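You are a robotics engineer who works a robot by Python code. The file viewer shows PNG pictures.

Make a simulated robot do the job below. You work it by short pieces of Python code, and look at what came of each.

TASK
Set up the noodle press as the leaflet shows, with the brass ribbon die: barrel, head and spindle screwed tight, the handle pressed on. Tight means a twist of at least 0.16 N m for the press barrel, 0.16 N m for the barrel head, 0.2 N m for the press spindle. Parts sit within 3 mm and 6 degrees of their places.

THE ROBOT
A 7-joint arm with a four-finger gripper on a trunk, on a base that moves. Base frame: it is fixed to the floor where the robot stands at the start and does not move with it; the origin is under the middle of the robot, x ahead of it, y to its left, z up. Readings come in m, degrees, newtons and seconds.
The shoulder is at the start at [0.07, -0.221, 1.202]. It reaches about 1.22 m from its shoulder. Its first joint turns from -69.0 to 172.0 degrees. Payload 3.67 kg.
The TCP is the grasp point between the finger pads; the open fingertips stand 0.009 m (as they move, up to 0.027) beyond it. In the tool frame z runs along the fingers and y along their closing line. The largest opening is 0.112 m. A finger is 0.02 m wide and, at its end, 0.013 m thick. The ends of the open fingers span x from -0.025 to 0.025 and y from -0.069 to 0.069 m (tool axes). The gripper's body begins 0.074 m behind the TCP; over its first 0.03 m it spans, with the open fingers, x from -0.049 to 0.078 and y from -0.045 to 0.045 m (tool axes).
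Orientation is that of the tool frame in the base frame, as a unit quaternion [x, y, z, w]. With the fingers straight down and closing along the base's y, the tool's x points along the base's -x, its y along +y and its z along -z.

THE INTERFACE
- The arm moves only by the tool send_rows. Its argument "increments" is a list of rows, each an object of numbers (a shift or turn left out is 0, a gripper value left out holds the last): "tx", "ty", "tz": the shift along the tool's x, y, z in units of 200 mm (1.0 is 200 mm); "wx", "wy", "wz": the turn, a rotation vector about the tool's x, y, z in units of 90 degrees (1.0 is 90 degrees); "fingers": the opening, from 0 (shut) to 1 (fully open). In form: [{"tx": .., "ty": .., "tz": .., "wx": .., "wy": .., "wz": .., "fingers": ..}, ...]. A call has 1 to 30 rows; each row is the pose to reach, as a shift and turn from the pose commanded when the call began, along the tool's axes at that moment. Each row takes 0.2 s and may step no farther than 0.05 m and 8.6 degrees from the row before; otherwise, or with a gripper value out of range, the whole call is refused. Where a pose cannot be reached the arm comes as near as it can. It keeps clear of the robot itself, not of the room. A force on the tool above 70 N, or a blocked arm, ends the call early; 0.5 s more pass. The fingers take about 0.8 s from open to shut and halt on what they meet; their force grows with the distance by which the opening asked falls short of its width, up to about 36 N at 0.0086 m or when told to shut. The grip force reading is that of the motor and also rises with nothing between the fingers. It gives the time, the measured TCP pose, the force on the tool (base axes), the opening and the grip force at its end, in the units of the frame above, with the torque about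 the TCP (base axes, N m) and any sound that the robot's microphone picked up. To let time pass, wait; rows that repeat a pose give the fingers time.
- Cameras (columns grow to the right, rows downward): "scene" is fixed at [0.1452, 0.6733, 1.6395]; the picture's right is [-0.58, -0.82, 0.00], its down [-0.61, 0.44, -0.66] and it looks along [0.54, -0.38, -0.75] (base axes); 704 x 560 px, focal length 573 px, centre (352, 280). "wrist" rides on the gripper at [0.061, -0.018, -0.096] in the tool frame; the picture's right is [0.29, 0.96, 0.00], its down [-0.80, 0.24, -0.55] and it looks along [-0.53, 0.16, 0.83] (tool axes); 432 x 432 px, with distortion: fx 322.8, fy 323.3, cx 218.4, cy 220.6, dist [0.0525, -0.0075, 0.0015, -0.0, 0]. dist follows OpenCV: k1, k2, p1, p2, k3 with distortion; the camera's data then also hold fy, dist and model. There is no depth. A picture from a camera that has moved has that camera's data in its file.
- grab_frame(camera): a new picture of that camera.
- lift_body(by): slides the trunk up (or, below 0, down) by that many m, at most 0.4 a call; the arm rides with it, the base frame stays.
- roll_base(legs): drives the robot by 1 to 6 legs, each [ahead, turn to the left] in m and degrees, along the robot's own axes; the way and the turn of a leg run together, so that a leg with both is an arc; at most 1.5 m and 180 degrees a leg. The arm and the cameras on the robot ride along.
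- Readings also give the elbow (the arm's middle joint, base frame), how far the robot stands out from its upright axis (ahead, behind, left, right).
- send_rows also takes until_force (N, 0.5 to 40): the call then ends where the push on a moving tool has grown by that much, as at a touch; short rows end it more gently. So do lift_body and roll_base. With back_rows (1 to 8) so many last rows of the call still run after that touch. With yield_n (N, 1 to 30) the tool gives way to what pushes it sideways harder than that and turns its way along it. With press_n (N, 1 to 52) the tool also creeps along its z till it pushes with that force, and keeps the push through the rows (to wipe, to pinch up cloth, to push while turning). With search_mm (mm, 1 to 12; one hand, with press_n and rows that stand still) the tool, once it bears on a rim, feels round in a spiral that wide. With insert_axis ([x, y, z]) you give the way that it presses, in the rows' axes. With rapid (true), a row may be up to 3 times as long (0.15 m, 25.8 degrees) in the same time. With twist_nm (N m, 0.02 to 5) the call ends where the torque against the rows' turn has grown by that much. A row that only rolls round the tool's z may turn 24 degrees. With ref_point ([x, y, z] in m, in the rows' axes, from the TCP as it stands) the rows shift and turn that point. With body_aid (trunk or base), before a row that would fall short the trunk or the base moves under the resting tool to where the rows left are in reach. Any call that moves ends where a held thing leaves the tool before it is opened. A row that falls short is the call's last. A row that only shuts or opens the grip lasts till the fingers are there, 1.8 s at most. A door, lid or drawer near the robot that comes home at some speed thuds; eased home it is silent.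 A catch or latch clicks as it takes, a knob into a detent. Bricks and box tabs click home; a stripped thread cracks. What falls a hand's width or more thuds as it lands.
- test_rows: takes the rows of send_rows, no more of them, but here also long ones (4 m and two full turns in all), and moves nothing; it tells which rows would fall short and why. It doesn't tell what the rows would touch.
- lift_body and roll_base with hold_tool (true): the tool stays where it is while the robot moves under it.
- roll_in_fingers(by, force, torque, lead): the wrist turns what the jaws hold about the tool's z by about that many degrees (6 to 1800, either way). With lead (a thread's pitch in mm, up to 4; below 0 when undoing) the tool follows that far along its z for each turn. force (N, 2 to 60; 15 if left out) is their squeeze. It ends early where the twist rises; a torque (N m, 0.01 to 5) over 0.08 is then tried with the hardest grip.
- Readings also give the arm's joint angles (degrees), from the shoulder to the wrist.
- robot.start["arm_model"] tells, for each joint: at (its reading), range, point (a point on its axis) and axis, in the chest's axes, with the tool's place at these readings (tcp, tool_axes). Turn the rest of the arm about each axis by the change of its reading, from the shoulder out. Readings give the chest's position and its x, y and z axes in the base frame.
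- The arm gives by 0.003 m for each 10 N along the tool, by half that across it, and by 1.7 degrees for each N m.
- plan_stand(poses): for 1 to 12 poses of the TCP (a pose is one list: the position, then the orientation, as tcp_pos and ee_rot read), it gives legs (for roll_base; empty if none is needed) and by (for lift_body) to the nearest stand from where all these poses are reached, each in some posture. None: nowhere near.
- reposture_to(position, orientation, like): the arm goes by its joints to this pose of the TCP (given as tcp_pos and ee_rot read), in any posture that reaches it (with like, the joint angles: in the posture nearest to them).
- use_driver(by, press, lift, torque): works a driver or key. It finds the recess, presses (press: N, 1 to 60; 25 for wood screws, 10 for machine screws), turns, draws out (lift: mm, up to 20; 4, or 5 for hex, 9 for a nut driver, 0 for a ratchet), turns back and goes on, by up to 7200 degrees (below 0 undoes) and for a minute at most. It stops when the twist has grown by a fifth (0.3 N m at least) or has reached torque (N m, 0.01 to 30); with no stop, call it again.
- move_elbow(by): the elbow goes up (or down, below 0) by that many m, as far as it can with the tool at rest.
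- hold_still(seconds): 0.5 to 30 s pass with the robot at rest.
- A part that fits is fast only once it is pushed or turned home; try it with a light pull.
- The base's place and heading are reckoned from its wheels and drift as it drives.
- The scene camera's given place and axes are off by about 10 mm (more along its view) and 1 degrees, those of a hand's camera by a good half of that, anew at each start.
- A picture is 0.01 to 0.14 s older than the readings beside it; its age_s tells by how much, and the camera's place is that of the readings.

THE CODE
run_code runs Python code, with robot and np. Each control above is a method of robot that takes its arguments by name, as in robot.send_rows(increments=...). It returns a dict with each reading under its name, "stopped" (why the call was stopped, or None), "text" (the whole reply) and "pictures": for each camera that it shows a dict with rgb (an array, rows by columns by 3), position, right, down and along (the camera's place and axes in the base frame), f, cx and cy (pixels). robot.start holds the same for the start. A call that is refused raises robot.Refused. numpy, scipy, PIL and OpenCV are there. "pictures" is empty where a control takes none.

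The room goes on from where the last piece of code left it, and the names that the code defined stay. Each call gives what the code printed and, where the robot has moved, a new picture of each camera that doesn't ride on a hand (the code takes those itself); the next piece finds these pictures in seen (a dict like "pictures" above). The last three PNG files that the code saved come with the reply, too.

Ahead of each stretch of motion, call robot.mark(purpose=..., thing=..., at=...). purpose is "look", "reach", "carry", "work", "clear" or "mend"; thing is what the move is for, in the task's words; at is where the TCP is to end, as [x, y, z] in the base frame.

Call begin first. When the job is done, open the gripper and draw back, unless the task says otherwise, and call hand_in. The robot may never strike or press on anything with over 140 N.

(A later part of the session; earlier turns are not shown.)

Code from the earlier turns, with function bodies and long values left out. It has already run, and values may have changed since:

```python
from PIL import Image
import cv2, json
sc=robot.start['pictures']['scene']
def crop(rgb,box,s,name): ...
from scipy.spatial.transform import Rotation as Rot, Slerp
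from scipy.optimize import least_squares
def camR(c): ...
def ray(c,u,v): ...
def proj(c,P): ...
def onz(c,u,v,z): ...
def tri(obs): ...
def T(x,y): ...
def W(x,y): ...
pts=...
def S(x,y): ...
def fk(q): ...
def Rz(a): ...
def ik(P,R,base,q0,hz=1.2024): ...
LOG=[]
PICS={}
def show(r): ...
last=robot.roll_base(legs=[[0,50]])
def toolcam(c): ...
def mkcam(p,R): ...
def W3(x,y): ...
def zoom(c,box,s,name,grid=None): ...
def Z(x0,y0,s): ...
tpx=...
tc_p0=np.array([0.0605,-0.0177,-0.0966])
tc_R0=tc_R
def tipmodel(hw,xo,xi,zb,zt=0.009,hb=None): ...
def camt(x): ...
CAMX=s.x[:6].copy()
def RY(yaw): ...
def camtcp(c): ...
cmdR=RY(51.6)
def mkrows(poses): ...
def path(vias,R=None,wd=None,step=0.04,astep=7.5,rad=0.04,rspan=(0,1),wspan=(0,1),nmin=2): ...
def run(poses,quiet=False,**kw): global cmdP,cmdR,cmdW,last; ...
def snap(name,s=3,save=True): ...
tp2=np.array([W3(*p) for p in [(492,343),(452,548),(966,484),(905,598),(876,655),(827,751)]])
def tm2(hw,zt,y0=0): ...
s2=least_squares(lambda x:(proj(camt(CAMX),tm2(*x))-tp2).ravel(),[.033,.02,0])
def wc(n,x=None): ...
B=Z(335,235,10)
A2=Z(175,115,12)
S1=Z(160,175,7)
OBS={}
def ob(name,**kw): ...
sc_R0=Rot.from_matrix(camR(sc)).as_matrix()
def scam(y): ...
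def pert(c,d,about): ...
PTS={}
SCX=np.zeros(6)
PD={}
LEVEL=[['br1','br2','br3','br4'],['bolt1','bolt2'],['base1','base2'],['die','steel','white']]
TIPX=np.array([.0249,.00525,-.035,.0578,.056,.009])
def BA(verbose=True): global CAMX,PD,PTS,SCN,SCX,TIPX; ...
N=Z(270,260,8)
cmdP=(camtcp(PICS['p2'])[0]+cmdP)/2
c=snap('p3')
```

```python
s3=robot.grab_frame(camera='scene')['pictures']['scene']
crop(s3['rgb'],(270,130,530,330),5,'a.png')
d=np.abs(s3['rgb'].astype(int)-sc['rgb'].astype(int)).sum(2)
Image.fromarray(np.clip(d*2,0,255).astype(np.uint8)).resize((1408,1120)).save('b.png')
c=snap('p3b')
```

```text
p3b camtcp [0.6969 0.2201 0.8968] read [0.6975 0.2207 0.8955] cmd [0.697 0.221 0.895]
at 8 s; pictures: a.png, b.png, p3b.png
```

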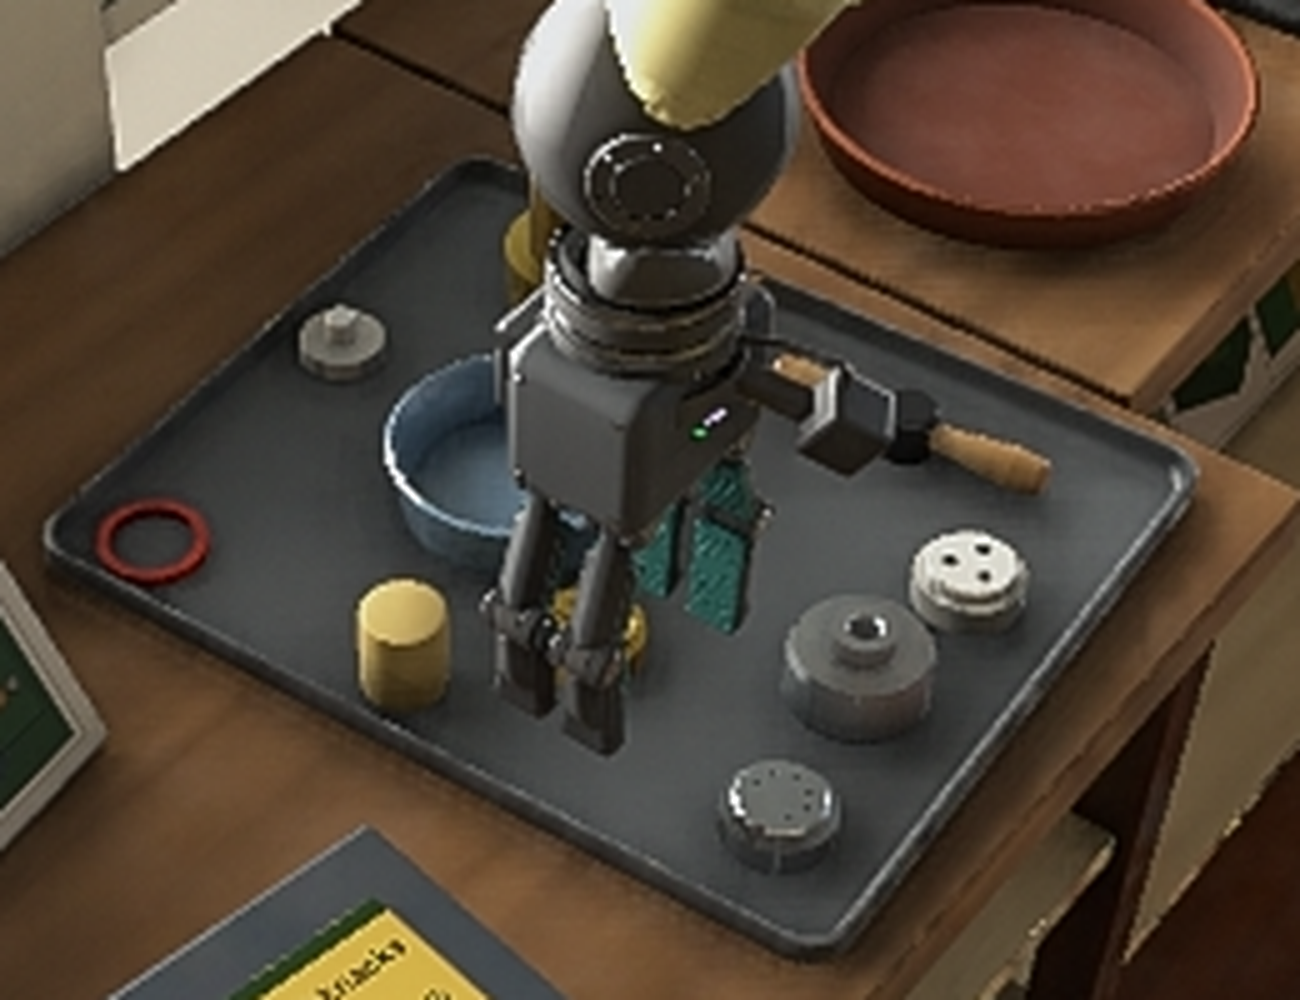

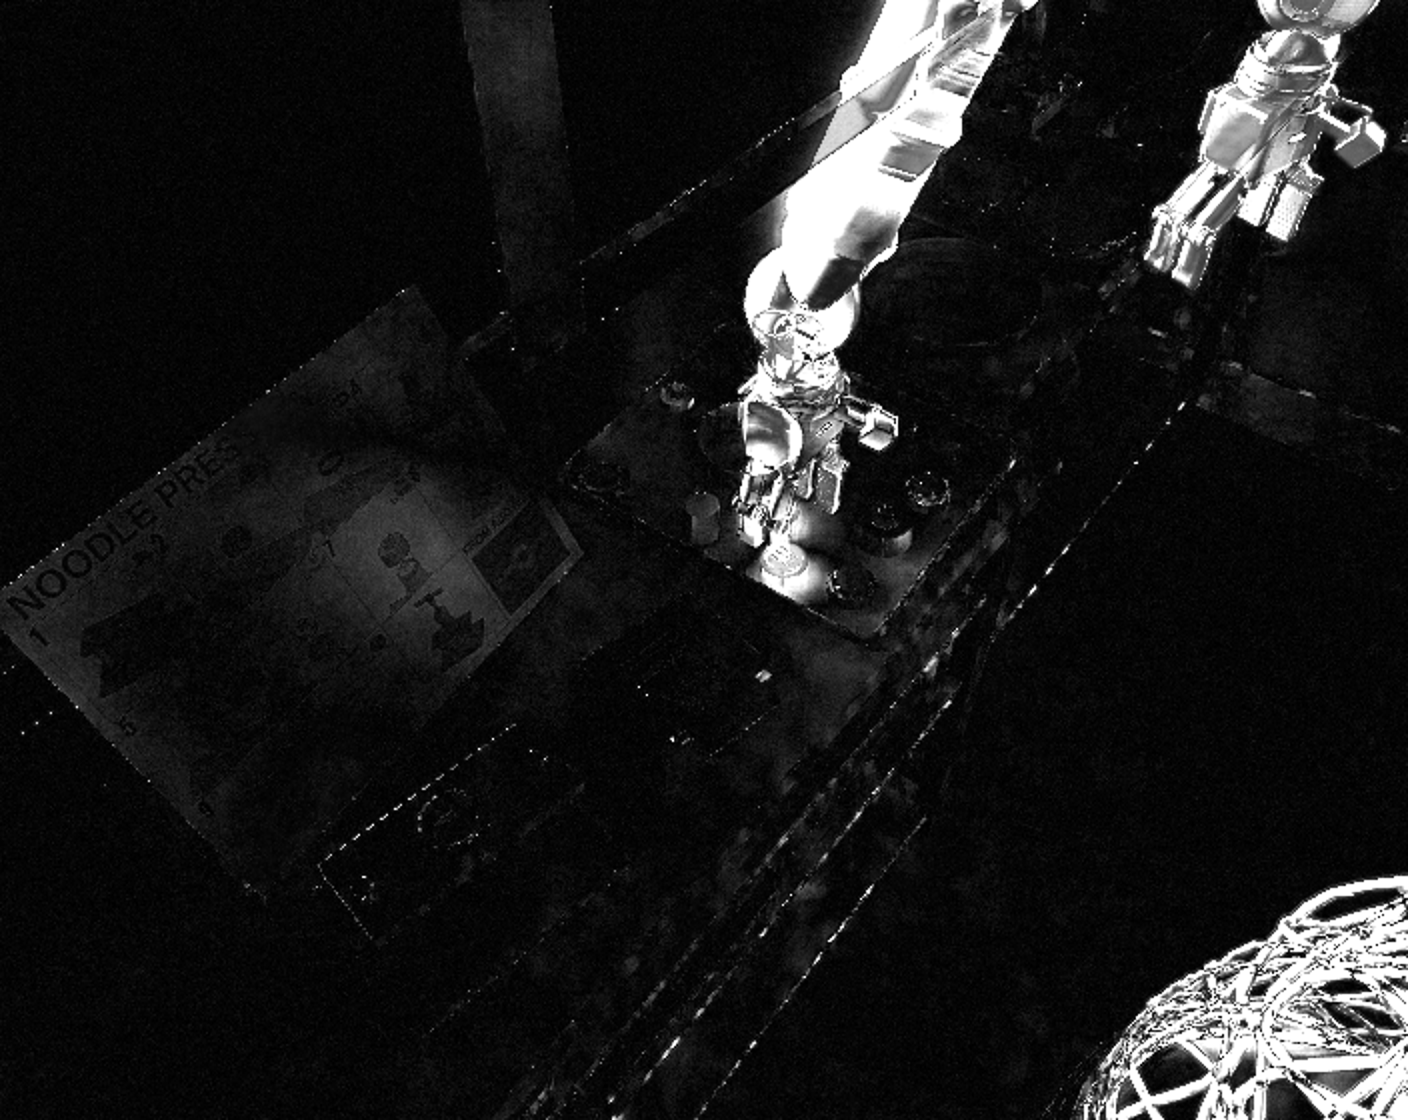

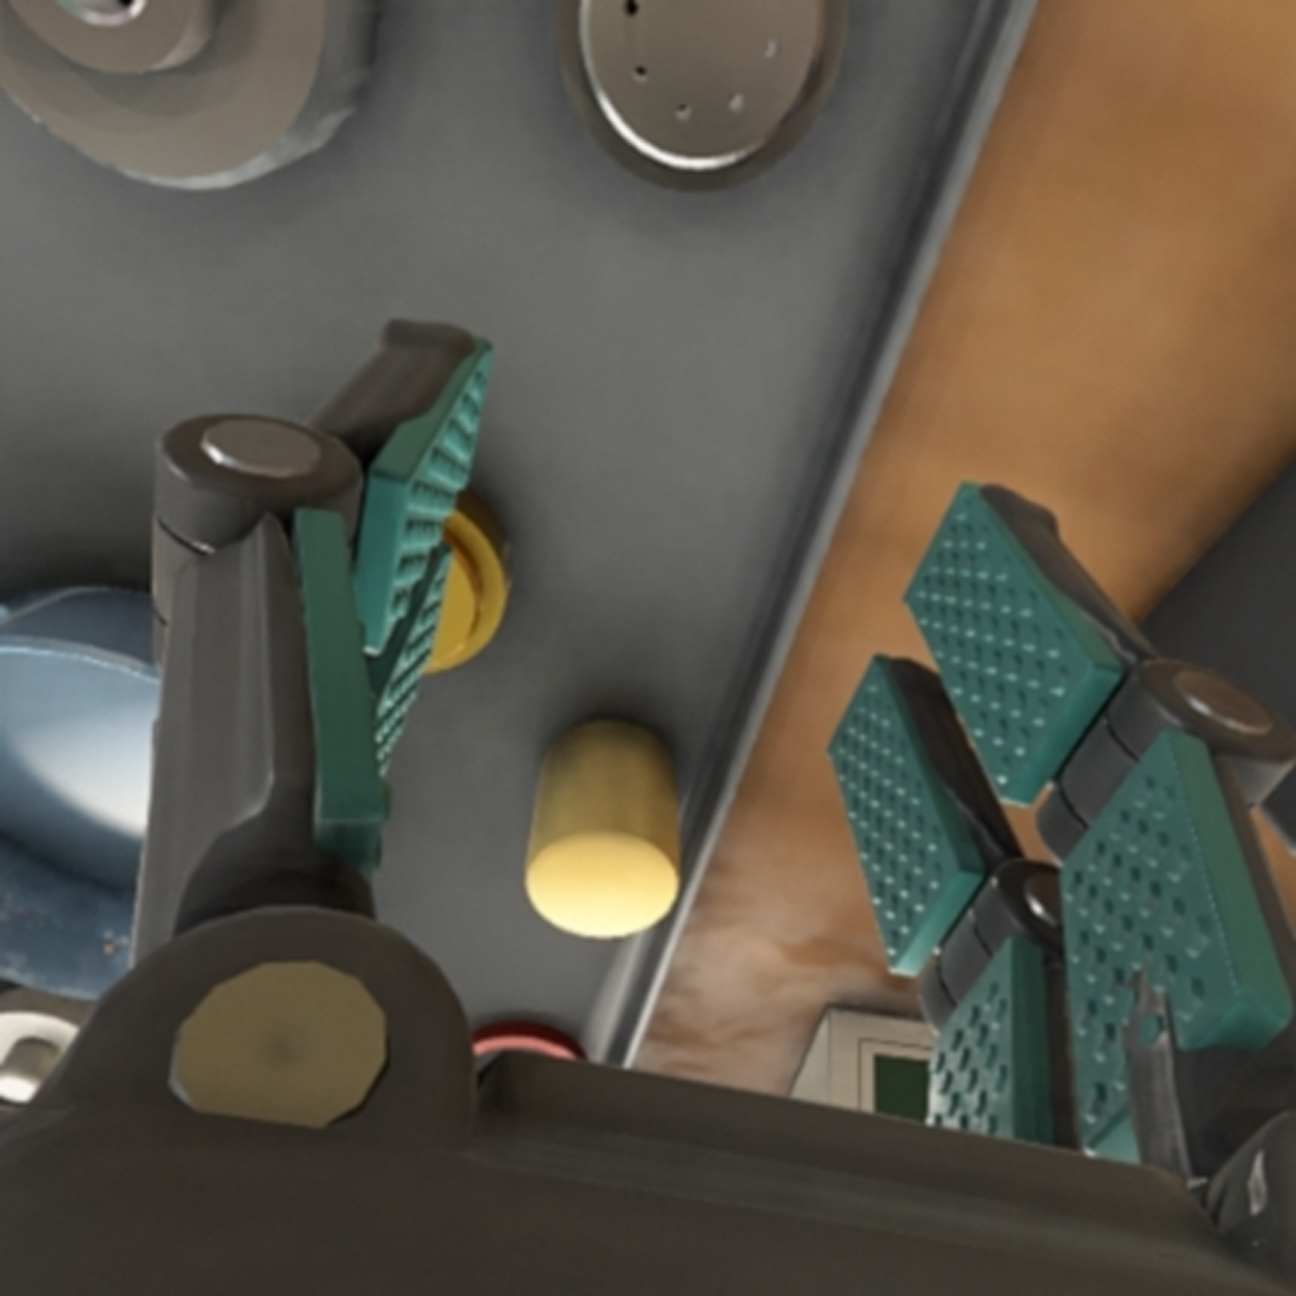

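```python
def refine(n,uv,dark=True,r=2):
    g=cv2.cvtColor(PICS[n]['rgb'],cv2.COLOR_RGB2GRAY).astype(float); return uv
for i,(a,b) in enumerate([((608,191),(631,8)),((609,231),(641,71)),((639,255),(684,111)),((673,249),(737,102)),((693,216),(771,48))]):
    ob('sh%d'%i,p2=W3(*a),p3=W3(*b))
ob('dough',p3=W3(602,886)); ob('leafR',p3=W3(830,1008)); ob('leafG',p2=W3(804,932),p3=W3(874,1056))
LEVEL[3]=['die','steel','white','sh0','sh1','sh2','sh3','sh4']
import inspect
BA()
def fitc(cam,px,z=None,r=None,x0=None):
    px=np.array(px)
    def un(x):
        zz=z if z is not None else x[2]; rr=r if r is not None else x[-1]; return x[0],x[1],zz,rr
    def f(x):
        cx,cy,zz,rr=un(x); P=np.array([onz(cam,u,v,zz) for u,v in px]); return (np.hypot(P[:,0]-cx,P[:,1]-cy)-rr)*1000
    zi=z if z is not None else x0[2]
    P=np.array([onz(cam,u,v,zi) for u,v in px]); m=P.mean(0) if x0 is None else x0
    xi=[m[0],m[1]]+([zi] if z is None else [])+([0.02] if r is None else [])
    s=least_squares(f,xi,x_scale=0.001); return np.array(un(s.x)),s.fun.round(2)
def wcp(n): 
    d=wc(n); 
    return pert(d,PD[n],camtcp(PICS[n])[0]) if n in PD else d
zoom(PICS['p3'],(120,150,200,240),11,'a.png')
```

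```text
cost 21.0 cam [ 3.7106 -5.1777 -4.9813] [-0.2037 -0.0599  0.3162] sd [0.9384 0.7215 1.5595] 
scene [-9.8001  6.8366  4.2291] [ 0.2882 -0.3485  1.7114] tip [ 24.7772   5.2077 -34.9567  57.4459  55.7887   9.0687]
p0 [ 0.9 16.8  0.2] [ 0.04 -0.02  0.32]
p1 [-0.1 -0.  -0. ] [ 0.    0.01 -0.05]
p2 [ 0.  -0.2 -0. ] [-0.02  0.    0.04]
p3 [ 0.   0.  -0.1] [-0.01  0.01 -0.02]
die [0.6997 0.222  0.8234] [1.4 1.1 3.2] {'sc': 0.3, 'p2': 0.1}
steel [0.6404 0.1856 0.8234] [1.  0.9 3.2] {'sc': 0.5, 'p2': 0.2}
head [0.679  0.1159 0.8418] [1.6 1.2 4.4] {'sc': 0.1, 'p2': 0.1}
dough [0.7831 0.2607 0.845 ] [2.1 1.4 2.9] {'sc': 0.2, 'p2': 0.4, 'p3': 0.2}
ring [0.9052 0.3049 0.8084] [3.6 2.  3.7] {'sc': 0.1, 'p2': 0.1}
base2 [0.5201 0.5025 0.8077] [1.6 3.  5.3] {'sc': 0.3, 'p1': 0.4}
base1 [0.4891 0.6968 0.8078] [2.  5.5 5.3] {'sc': 0.2, 'p1': 0.4}
br1 [0.5253 0.695  0.8935] [1.8 5.4 4.2] {'sc': 0.3, 'p1': 0.4}
br2 [0.5537 0.5175 0.8935] [1.5 3.1 4.2] {'sc': 0.3, 'p1': 0.2}
br3 [0.629  0.5296 0.8935] [2.2 3.3 4.2] {'sc': 0.2, 'p1': 0.3}
br4 [0.5998 0.7076 0.8936] [2.2 5.6 4.2] {'sc': 0.2, 'p1': 0.4}
bolt1 [0.5655 0.6869 0.897 ] [1.9 5.3 4.2] {'sc': 0.1, 'p1': 0.2}
bolt2 [0.5894 0.538  0.8971] [1.8 3.4 4.2] {'sc': 0.1, 'p1': 0.1}
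collar [0.5769 0.6122 0.898 ] [1.9 4.4 4.3] {'sc': 0.3, 'p1': 0.3}
hub [0.7771 0.01   0.8281] [2.5 2.7 3.7] {'sc': 0.3, 'p0': 0.3}
spindle [0.8847 0.0393 0.8895] [3.7 2.8 3.5] {'sc': 0.3, 'p0': 0.2}
barreltop [0.9393 0.0626 0.8809] [4.5 2.9 3.8] {'sc': 0.2, 'p0': 0.2}
white [0.6966 0.0447 0.8234] [1.9 2.5 3.2] {'sc': 0.3, 'p0': 0.3}
piston [0.9644 0.1739 0.8266] [5.2 2.8 4.4] {'sc': 0.2, 'p0': 0.2}
leafR [0.8274 0.3726 0.8017] [2.5 2.5 3.2] {'sc': 0.9, 'p2': 0.5, 'p3': 0.1}
n1 [0.5404 0.3437 0.8741] [1.2 1.3 4.8] {'sc': 0.2, 'p1': 0.2}
n2 [0.53   0.4192 0.8725] [1.3 2.  4.6] {'sc': 0.2, 'p1': 0.1}
n3 [0.6361 0.4334 0.8734] [2.3 2.2 4.7] {'sc': 0.2, 'p1': 0.2}
n4 [0.6457 0.3581 0.8743] [2.5 1.5 4.9] {'sc': 0.1, 'p1': 0.1}
boxc [0.6672 0.4585 0.8694] [2.7 2.5 4.8] {'sc': 0.0, 'p1': 0.0}
sh0 [0.6452 0.1759 0.8234] [1.  0.8 3.2] {'p2': 1.1, 'p3': 0.5}
sh1 [0.6511 0.1813 0.8234] [1.  0.8 3.2] {'p2': 0.7, 'p3': 0.4}
sh2 [0.6516 0.1898 0.8234] [1.  0.8 3.2] {'p2': 0.5, 'p3': 0.3}
sh3 [0.6459 0.1959 0.8234] [1.  0.8 3.2] {'p2': 0.3, 'p3': 0.2}
sh4 [0.6375 0.1959 0.8234] [0.9 0.8 3.2] {'p2': 0.2, 'p3': 0.1}
leafG [0.8273 0.388  0.8126] [4.7 5.1 5.3] {'p2': 0.1, 'p3': 0.1}
at 8 s; pictures: a.png
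```

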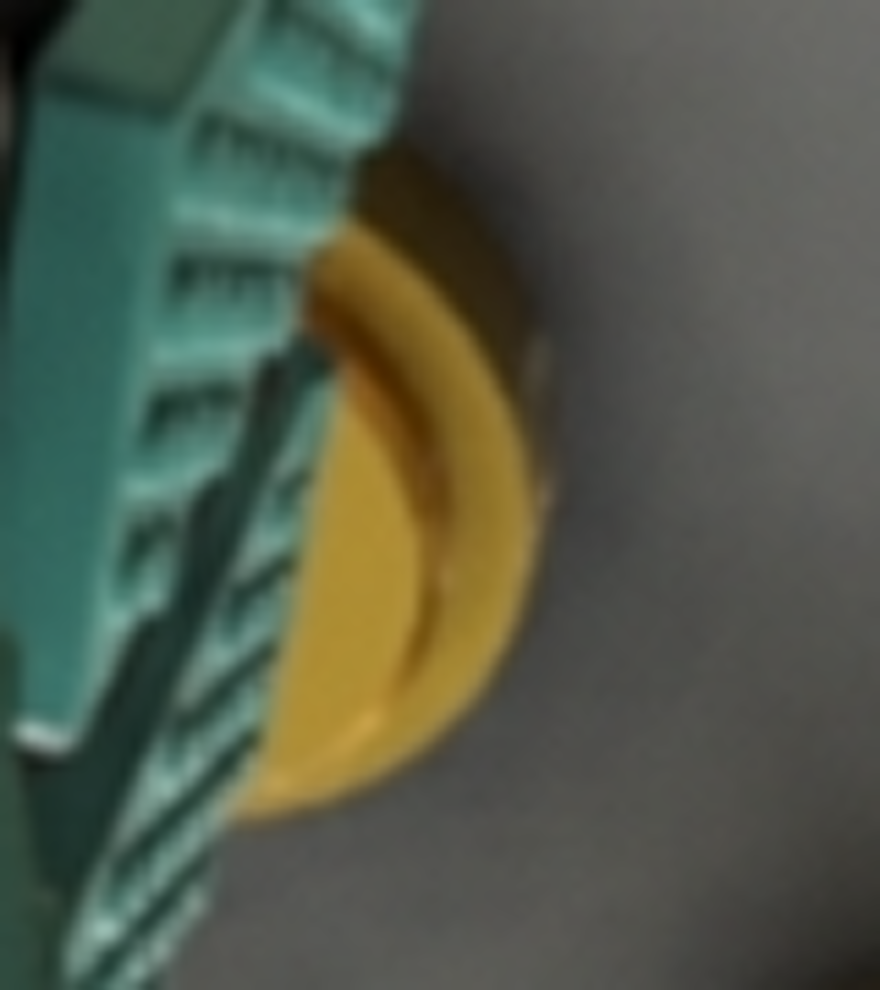

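```python
rim2=[A2(*p) for p in [(455,172),(600,200),(720,300),(778,470),(740,630),(620,745),(460,787),(300,740),(180,630),(136,470),(180,310),(300,210)]]
for z in (0.8234,0.819,0.816): print(z,fitc(wcp('p2'),rim2,z=z))
A3=Z(120,150,11)
rim3=[A3(*p) for p in [(350,220),(450,300),(515,410),(537,520),(515,640),(450,735),(360,795)]]
print(fitc(wcp('p3'),rim3,z=0.8185,r=0.0229,x0=[.74,.18]))
print(fitc(wcp('p3'),[A3(*p) for p in [(380,145),(470,210),(530,310)]],z=0.804,r=0.0229,x0=[.74,.18]))
def draw(cam,circles,box,s,name,points=()):
    im=cv2.resize(cam['rgb'][box[1]:box[3],box[0]:box[2]],None,fx=s,fy=s,interpolation=cv2.INTER_CUBIC).copy()
    t=np.linspace(0,2*np.pi,73)[:-1]; cols=[(255,0,0),(0,255,0),(0,200,255),(255,0,255),(255,255,0),(255,255,255)]
    for i,(x,y,z,r) in enumerate(circles):
        p=(proj(cam,np.c_[x+r*np.cos(t),y+r*np.sin(t),t*0+z])+0.5-box[:2])*s
        for q in p: cv2.circle(im,(int(round(q[0])),int(round(q[1]))),1,cols[i%6],-1)
    for P in points:
        q=((proj(cam,P)+0.5-box[:2])*s)[0]; cv2.drawMarker(im,(int(q[0]),int(q[1])),(255,0,0),cv2.MARKER_CROSS,10,1)
    Image.fromarray(im).save(name)
x,y=PTS['die'][:2]; xs,ys=PTS['steel'][:2]; xd,yd=PTS['dough'][:2]
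draw(SCN,[(x,y,.8234,.018),(x,y,.8185,.0229),(x,y,.804,.0229),(xs,ys,.8234,.018),(xs,ys,.8185,.0229),(xs,ys,.804,.0229),(xd,yd,.845,.0178),(xd,yd,.804,.0178)],np.array([335,235,465,315]),10,'a.png')
```

```text
0.8234 (array([0.6974, 0.2208, 0.8234, 0.0224]), array([-0.1 ,  0.18,  0.  , -0.21,  0.02,  0.07,  0.25, -0.23, -0.05, -0.1 ,  0.28, -0.11]))
0.819 (array([0.699 , 0.2218, 0.819 , 0.0228]), array([-0.1 ,  0.18,  0.  , -0.21,  0.02,  0.07,  0.26, -0.23, -0.05, -0.1 ,  0.29, -0.12]))
0.816 (array([0.7   , 0.2224, 0.816 , 0.0231]), array([-0.1 ,  0.19,  0.  , -0.22,  0.02,  0.07,  0.26, -0.24, -0.05, -0.1 ,  0.29, -0.12]))
(array([0.7566, 0.1907, 0.8185, 0.0229]), array([-0.23,  0.2 ,  0.09, -0.03, -0.07, -0.01, -0.  ]))
(array([0.7589, 0.1918, 0.804 , 0.0229]), array([-0.18,  0.33, -0.16]))
at 8 s; pictures: a.png
```

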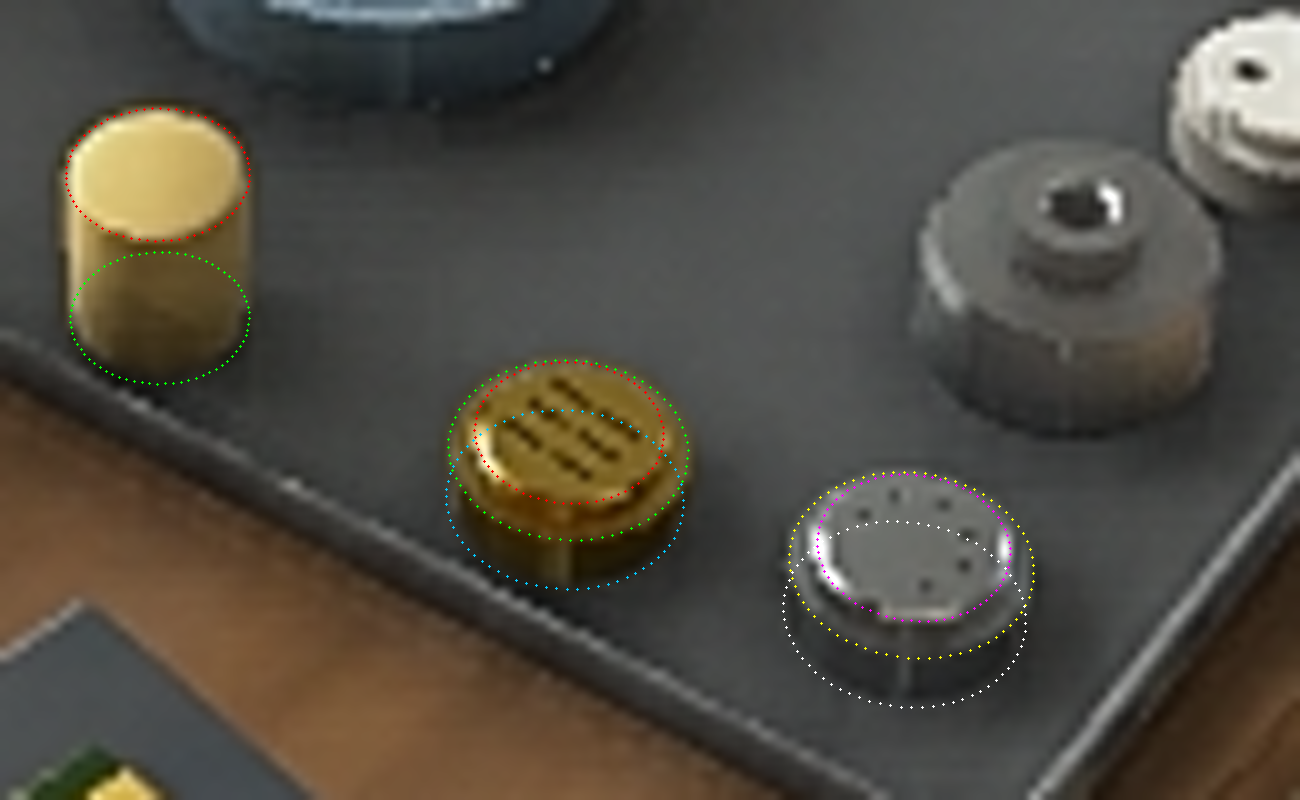

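```python
def fitm(obs,x0,z=None,r=None):
    def un(x): return x[0],x[1],(x[2] if z is None else z),(x[3] if r is None else r)
    def f(x):
        cx,cy,zz,rr=un(x); o=[]
        for cam,px in obs:
            P=np.array([onz(cam,u,v,zz) for u,v in px]); o.append((np.hypot(P[:,0]-cx,P[:,1]-cy)-rr)*1000)
        return np.concatenate(o)
    s=least_squares(f,x0,x_scale=0.001); return np.array(un(s.x)),s.fun.round(1)
bs=[T(*p) for p in [(383,445),(420,380),(520,349),(610,372),(657,440),(620,510),(520,541),(430,517)]]
b2=[W3(*p) for p in [(33,700),(50,640),(100,602),(150,592),(60,780),(140,842),(407,770)]]
b3=[W3(*p) for p in [(5,636),(60,638),(120,652),(158,668)]]
BOWL,e=fitm([(SCN,bs),(wcp('p2'),b2),(wcp('p3'),b3)],[.836,.17,.84,.055]);print(BOWL,e)
co=[S1(*p) for p in [(513,950),(560,865),(680,828),(790,860),(830,940),(790,1025),(660,1067),(555,1035)]]
cs=[S(*p) for p in [(400,440),(440,350),(530,313),(605,340),(636,415),(595,495),(500,530),(430,505)]]
print(fitm([(SCN,cs),(wcp('p1'),co)],[.577,.612,.898,.028]))
x,y=PTS['collar'][:2]
cir=[(x,y,.898,.0282),(x,y,.898,.0235),(x,y,.8935,.0235),(x,y,.8935,.0165),(x,y,.8835,.0165)]
draw(wcp('p1'),cir,np.array([225,285,290,335]),16,'a.png'); draw(SCN,cir,np.array([200,385,252,435]),18,'b.png')
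```

```text
[0.8435 0.1633 0.8374 0.0566] [-0.   0.1  1.9  1.9  0.1 -0.1  1.3  1.  -1.2  0.1  0.7  0.  -0.7 -2.  -0.9 -1.  -0.2 -0.2 -0.9]
(array([0.5769, 0.6122, 0.8976, 0.0293]), array([-0.8,  0.1,  0.1, -1.1, -1.2, -0.5, -0.5, -0.6, -1.2,  0.9,  1.9,  1.2, -0.9,  0.7,  1.6,  0.3]))
at 8 s; pictures: a.png, b.png
```

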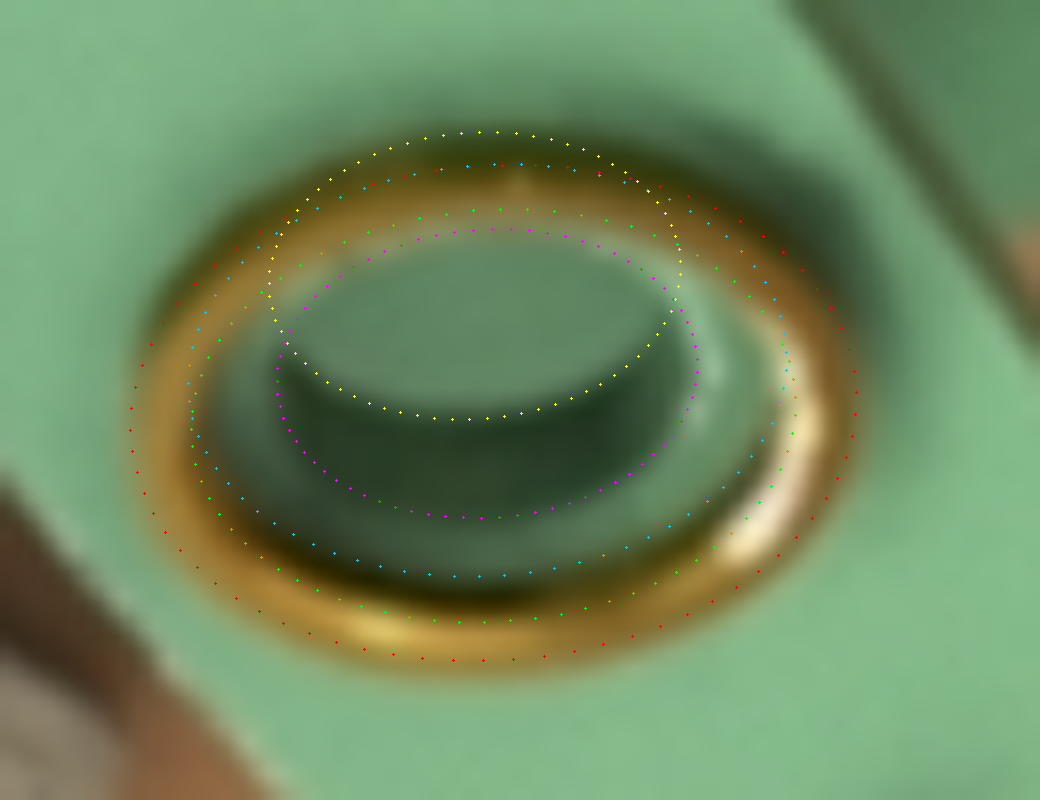

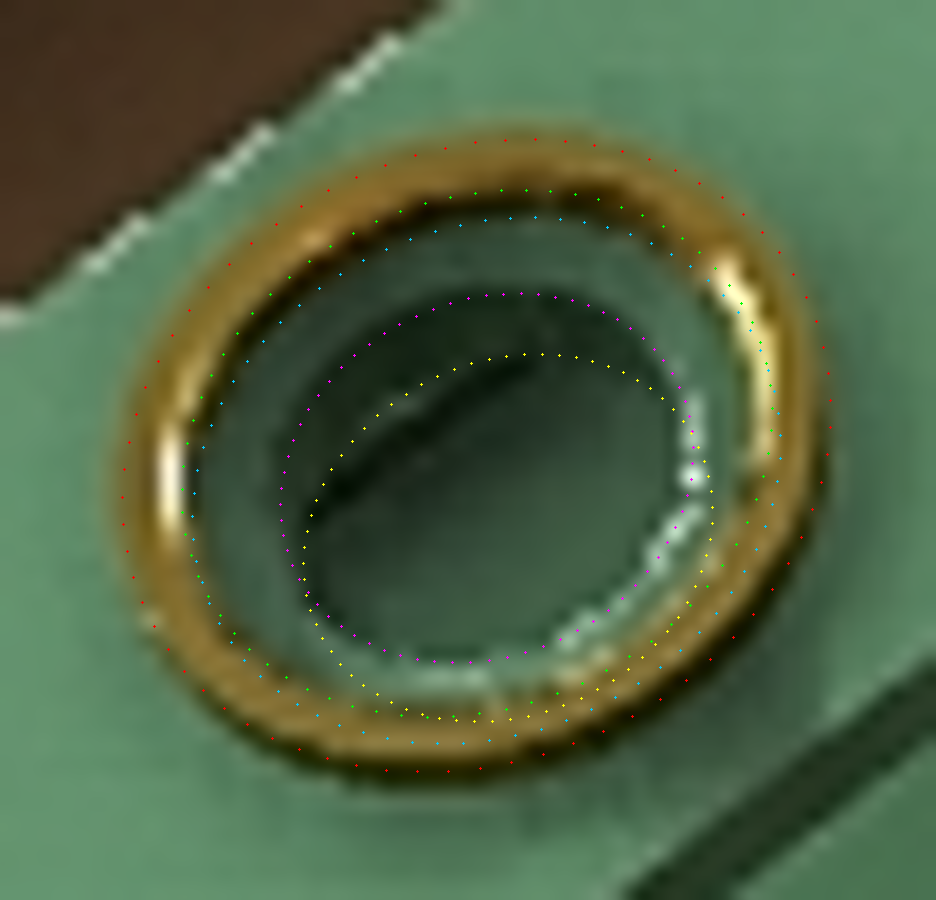

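```python
robot.mark(purpose='reach',thing='brass ribbon die',at=[0.757,0.191,0.839])
run(path([[0.750,0.194,0.893],[0.7565,0.191,0.872]],RY(-14),0.060,rspan=(0,0.85),rad=0.02))
c=snap('p4')
```

```text
{'t': 9.5, 'stopped': None, 'tcp_pos': [0.7569, 0.1896, 0.8715], 'ee_rot': [0.122, 0.993, -0.002, 0.001], 'contact_force': [-0.5, 0.6, 0.3], 'torque': [-0.01, -0.02, 0.01], 'grip_width': 0.0595, 'grip_force': 0.0, 'joint angles': [136.4, 19.1, -16.4, 112.9, -5.8, -20.5, 46.1]}
["joints allow a turn about the tool's z of: [190.0, -270.0]"]
cmd [0.7565 0.191  0.872 ]
p4 camtcp [0.7583 0.1915 0.8739] read [0.7569 0.1896 0.8715] cmd [0.7565 0.191  0.872 ]
at 10 s; pictures: scene, p4.png
```

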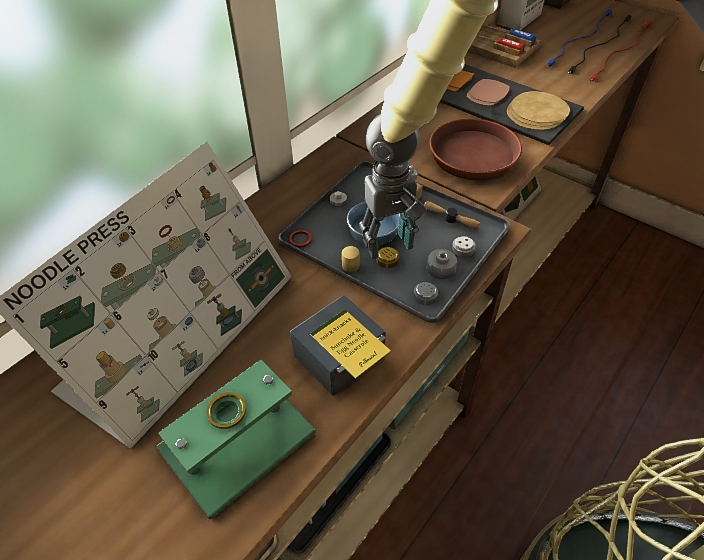

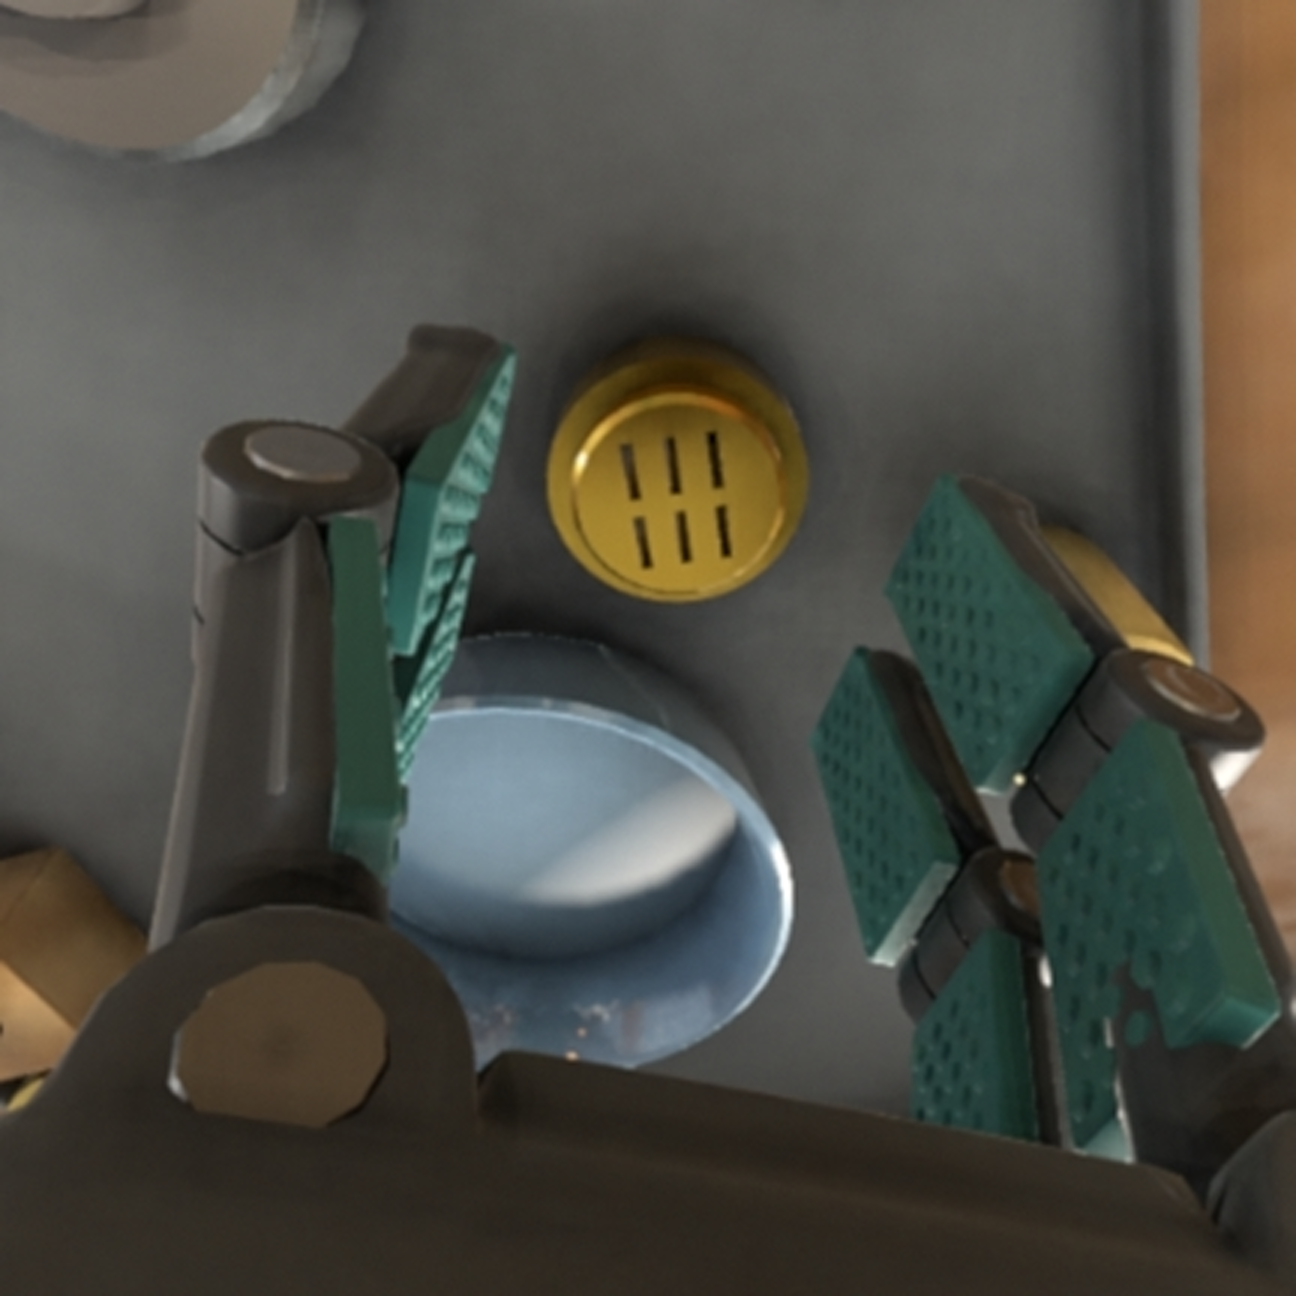

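```python
from scipy.ndimage import map_coordinates, gaussian_filter
def edges(cam,circ,angs,w=3.0,chan=None,sign=0):
    x,y,z,r=circ; img=cam['rgb'].astype(float); out=[]
    for a in np.radians(angs):
        f=lambda aa:proj(cam,[x+r*np.cos(aa),y+r*np.sin(aa),z])[0]
        p=f(a); t=f(a+.01)-f(a-.01); t/=np.linalg.norm(t); n=np.array([t[1],-t[0]])
        if n@(p-proj(cam,[x,y,z])[0])<0: n=-n
        s=np.arange(-w,w+.01,0.1); prof=0
        for o in (-1,0,1):
            q=p+s[:,None]*n+o*t
            prof=prof+np.array([map_coordinates(img[...,k],[q[:,1],q[:,0]],order=3,mode='nearest') for k in range(3)])/3
        g=np.gradient(prof,axis=1)
        m=np.linalg.norm(g,axis=0) if chan is None else np.array(chan)@g*sign
        i=np.argmax(m)
        if 2<i<len(s)-3: out.append(p+s[i]*n)
    return out
YB=(1,0.5,-1.5)
for n,c0 in (('p2',(0.699,0.2218,0.819,0.0228)),('p4',(0.7566,0.1907,0.8185,0.0229))):
    cam=wcp(n); c1=np.array(c0)
    for it in range(3):
        px=edges(cam,c1,np.r_[np.arange(-120,-35,8),np.arange(45,125,8),np.arange(130,240,8)]+(18 if n=='p2' else -14),w=4,chan=YB,sign=-1)
        c1,e=fitc(cam,px,z=0.8185)
    print(n,c1,e.std(),[fitc(cam,px,z=z)[0] for z in (.814,.823)],cam['position'])
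draw(cam,[c1,(c1[0],c1[1],.8234,.0185),(c1[0],c1[1],.806,c1[3])],np.array([170,100,280,210]),9,'a.png')
for k,(cp,rp,F,q) in enumerate(LOG):
    p=fk(np.array(q))[0]; print(cp,rp,Rz(51.55)@p+[-0.0003,0,1.2024])
```

```text
p2 [0.6991 0.2218 0.8185 0.0225] 0.0925661374149228 [array([0.7007, 0.2228, 0.814 , 0.0229]), array([0.6976, 0.2208, 0.823 , 0.0221])] [0.6087 0.165  1.0779]
p4 [0.7585 0.1915 0.8185 0.0226] 0.08961413882614182 [array([0.7604, 0.1917, 0.814 , 0.0232]), array([0.7565, 0.1914, 0.823 , 0.0219])] [0.6904 0.1852 0.9755]
[0.665 0.205 0.975] [0.6612, 0.2053, 0.9755] [0.6616 0.2063 0.9767]
[0.697 0.221 0.895] [0.6975, 0.2207, 0.8955] [0.6957 0.2197 0.8965]
[0.7565 0.191  0.872 ] [0.7569, 0.1896, 0.8715] [0.7555 0.1908 0.8732]
at 10 s; pictures: a.png
```

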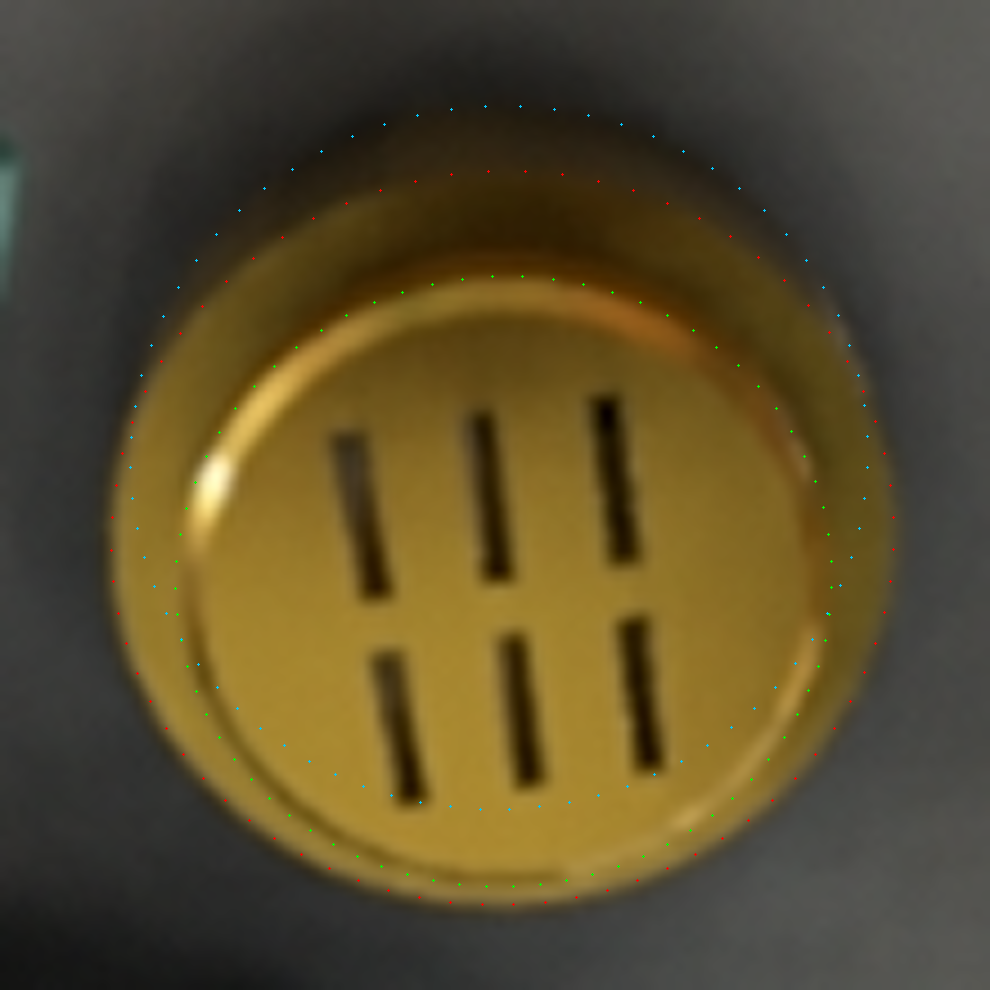

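```python
def tipz(w): return 0.027-0.053+np.sqrt(0.053**2-(w/2-0.0163)**2)
def grip(wd,n=1): return [(cmdP.copy(),cmdR.copy(),wd)]*n
p=path([[0.7562,0.191,0.8382]],step=0.02)
run(p+[(p[-1][0],p[-1][1],0.036)])
c=snap('p5')
```

```text
{'t': 11.0, 'stopped': None, 'tcp_pos': [0.7577, 0.1903, 0.8378], 'ee_rot': [0.122, 0.993, -0.003, 0.0], 'contact_force': [0.9, -1.7, 0.6], 'torque': [-0.02, -0.08, -0.02], 'grip_width': 0.0432, 'grip_force': 28.4, 'joint angles': [132.7, 19.8, -15.5, 111.9, -5.5, -18.0, 45.9]}
["joints allow a turn about the tool's z of: [190.0, -270.0]"]
cmd [0.7562 0.191  0.8382]
p5 camtcp [0.7579 0.1911 0.8388] read [0.7577 0.1903 0.8378] cmd [0.7562 0.191  0.8382]
at 11 s; pictures: scene, p5.png
```

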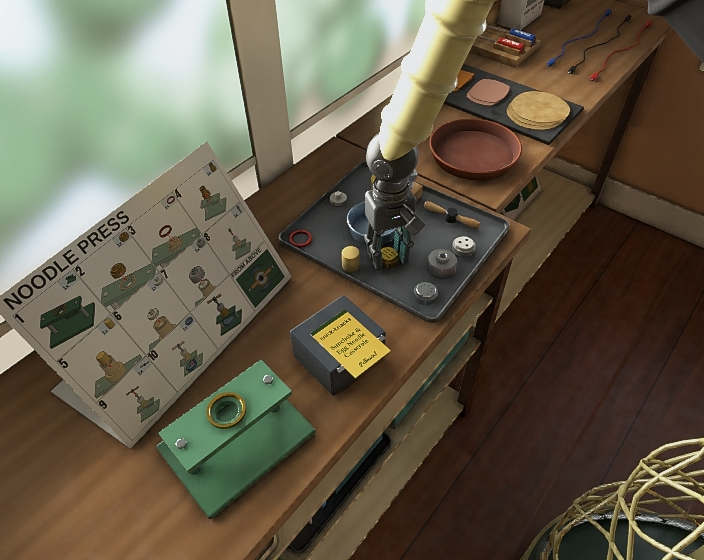

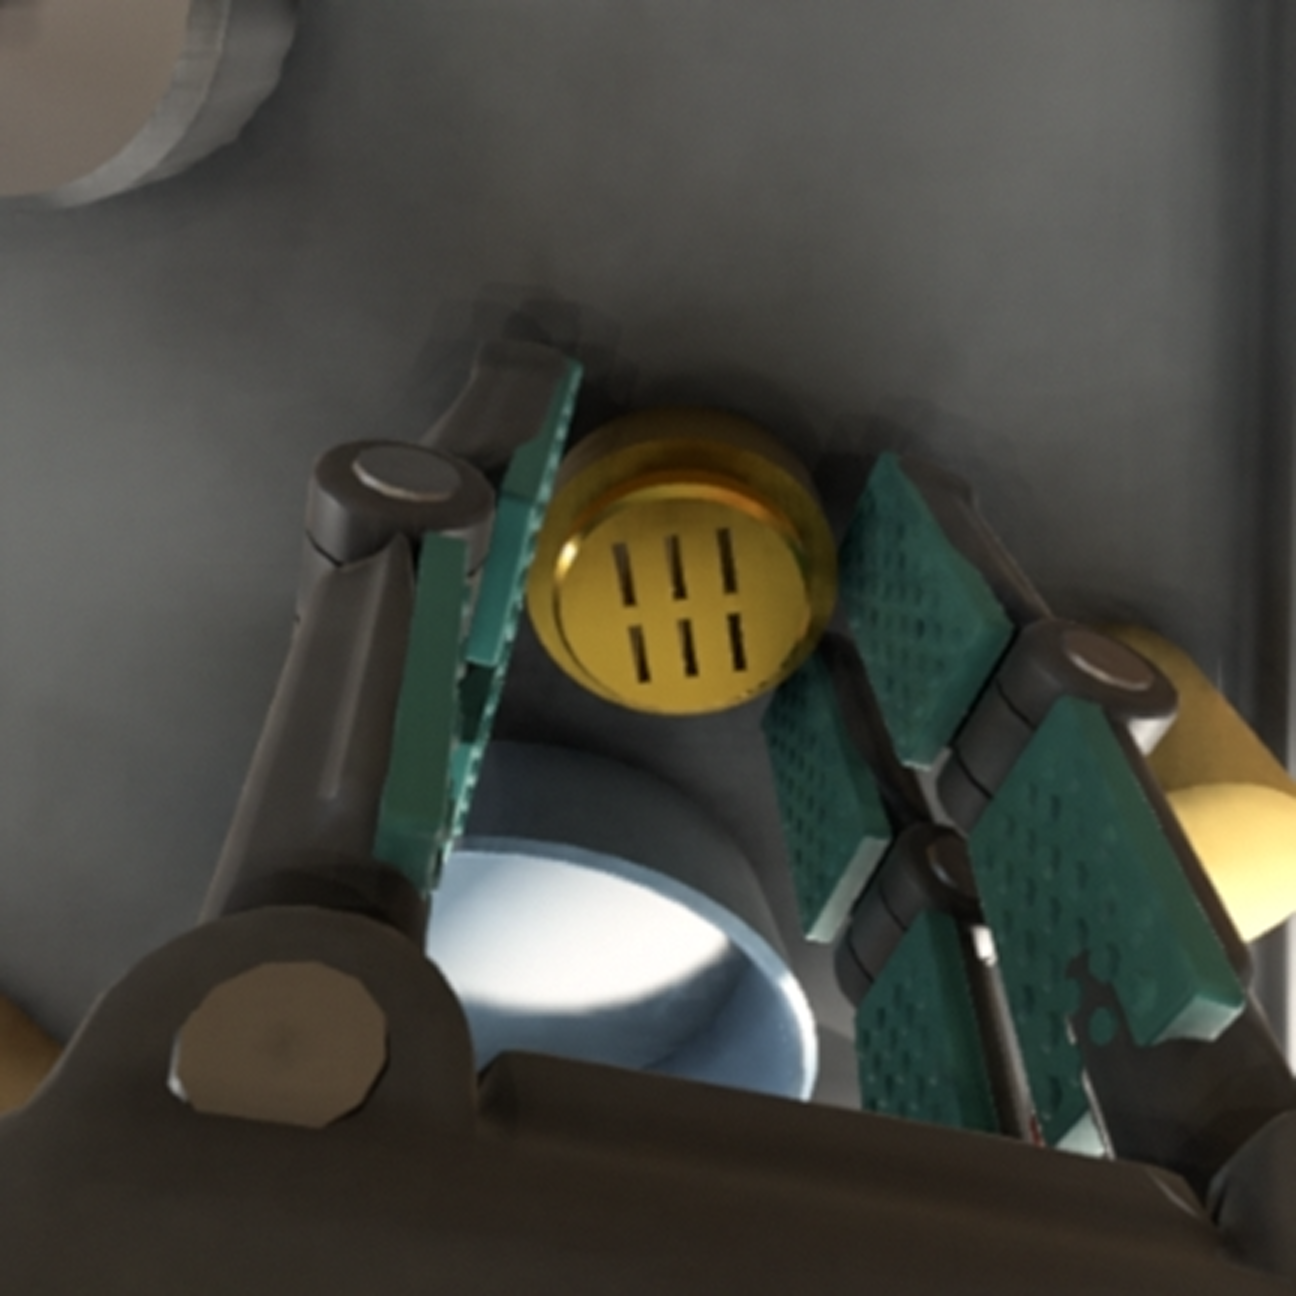

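```python
FL=np.diag([-1,1,-1.])
def handcam(n):
    # camera in a frame at the TCP with z up, x = -tool x (forward), y = tool y
    d=mkcam(FL@(tc_p0+CAMX[:3]),FL@Rot.from_rotvec(CAMX[3:6]).as_matrix()@tc_R0); d['rgb']=PICS[n]['rgb']; return d
hc=handcam('p5'); c1=np.array([0,0,-0.0205,0.0225])
for it in range(3):
    px=edges(hc,c1,np.r_[np.arange(-70,-30,6),np.arange(100,240,8)],w=4,chan=YB,sign=-1); c1,e=fitc(hc,px,r=0.0225,x0=c1)
print(c1,e)
print('top centre',onz(hc,*W3(682,608),c1[2]+0.005))
a=onz(hc,*W3(673,537),c1[2]+0.005);b=onz(hc,*W3(691,675),c1[2]+0.005); sl=np.degrees(np.arctan2(*(b-a)[[1,0]])); print('slots',sl)
d=PTS['bolt1']-PTS['bolt2']; SY=np.degrees(np.arctan2(d[1],d[0]))-90; print('stand yaw',SY)
robot.mark(purpose='carry',thing='brass ribbon die',at=[0.577,0.612,0.927])
run(path([[0.756,0.191,0.96],[0.597,0.567,0.985]],RY(SY-sl),rad=0.08,rspan=(0.2,1)))
c=snap('p6')
```

```text
[ 0.0005  0.0002 -0.0206  0.0225] [ 0.04 -0.04  0.   -0.04  0.05  0.06  0.01 -0.04 -0.08  0.09  0.04 -0.04 -0.04 -0.08  0.08 -0.   -0.   -0.17  0.28  0.08  0.03  0.08 -0.09 -0.05
 -0.17]
top centre [ 0.0007  0.0003 -0.0156]
slots 23.739330508850017
stand yaw 9.118261993559088
{'t': 14.5, 'stopped': None, 'tcp_pos': [0.5962, 0.5659, 0.9833], 'ee_rot': [0.125, 0.992, -0.001, 0.0], 'contact_force': [0.0, 0.4, -2.3], 'torque': [0.02, 0.02, -0.05], 'grip_width': 0.0432, 'grip_force': 28.8, 'joint angles': [134.3, -9.6, 1.8, 91.3, 7.8, -42.8, 68.4]}
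["joints allow a turn about the tool's z of: [40.0, -290.0]"]
cmd [0.597 0.567 0.985]
p6 camtcp [0.5964 0.5665 0.9855] read [0.5962 0.5659 0.9833] cmd [0.597 0.567 0.985]
at 14 s; pictures: scene, p6.png
```

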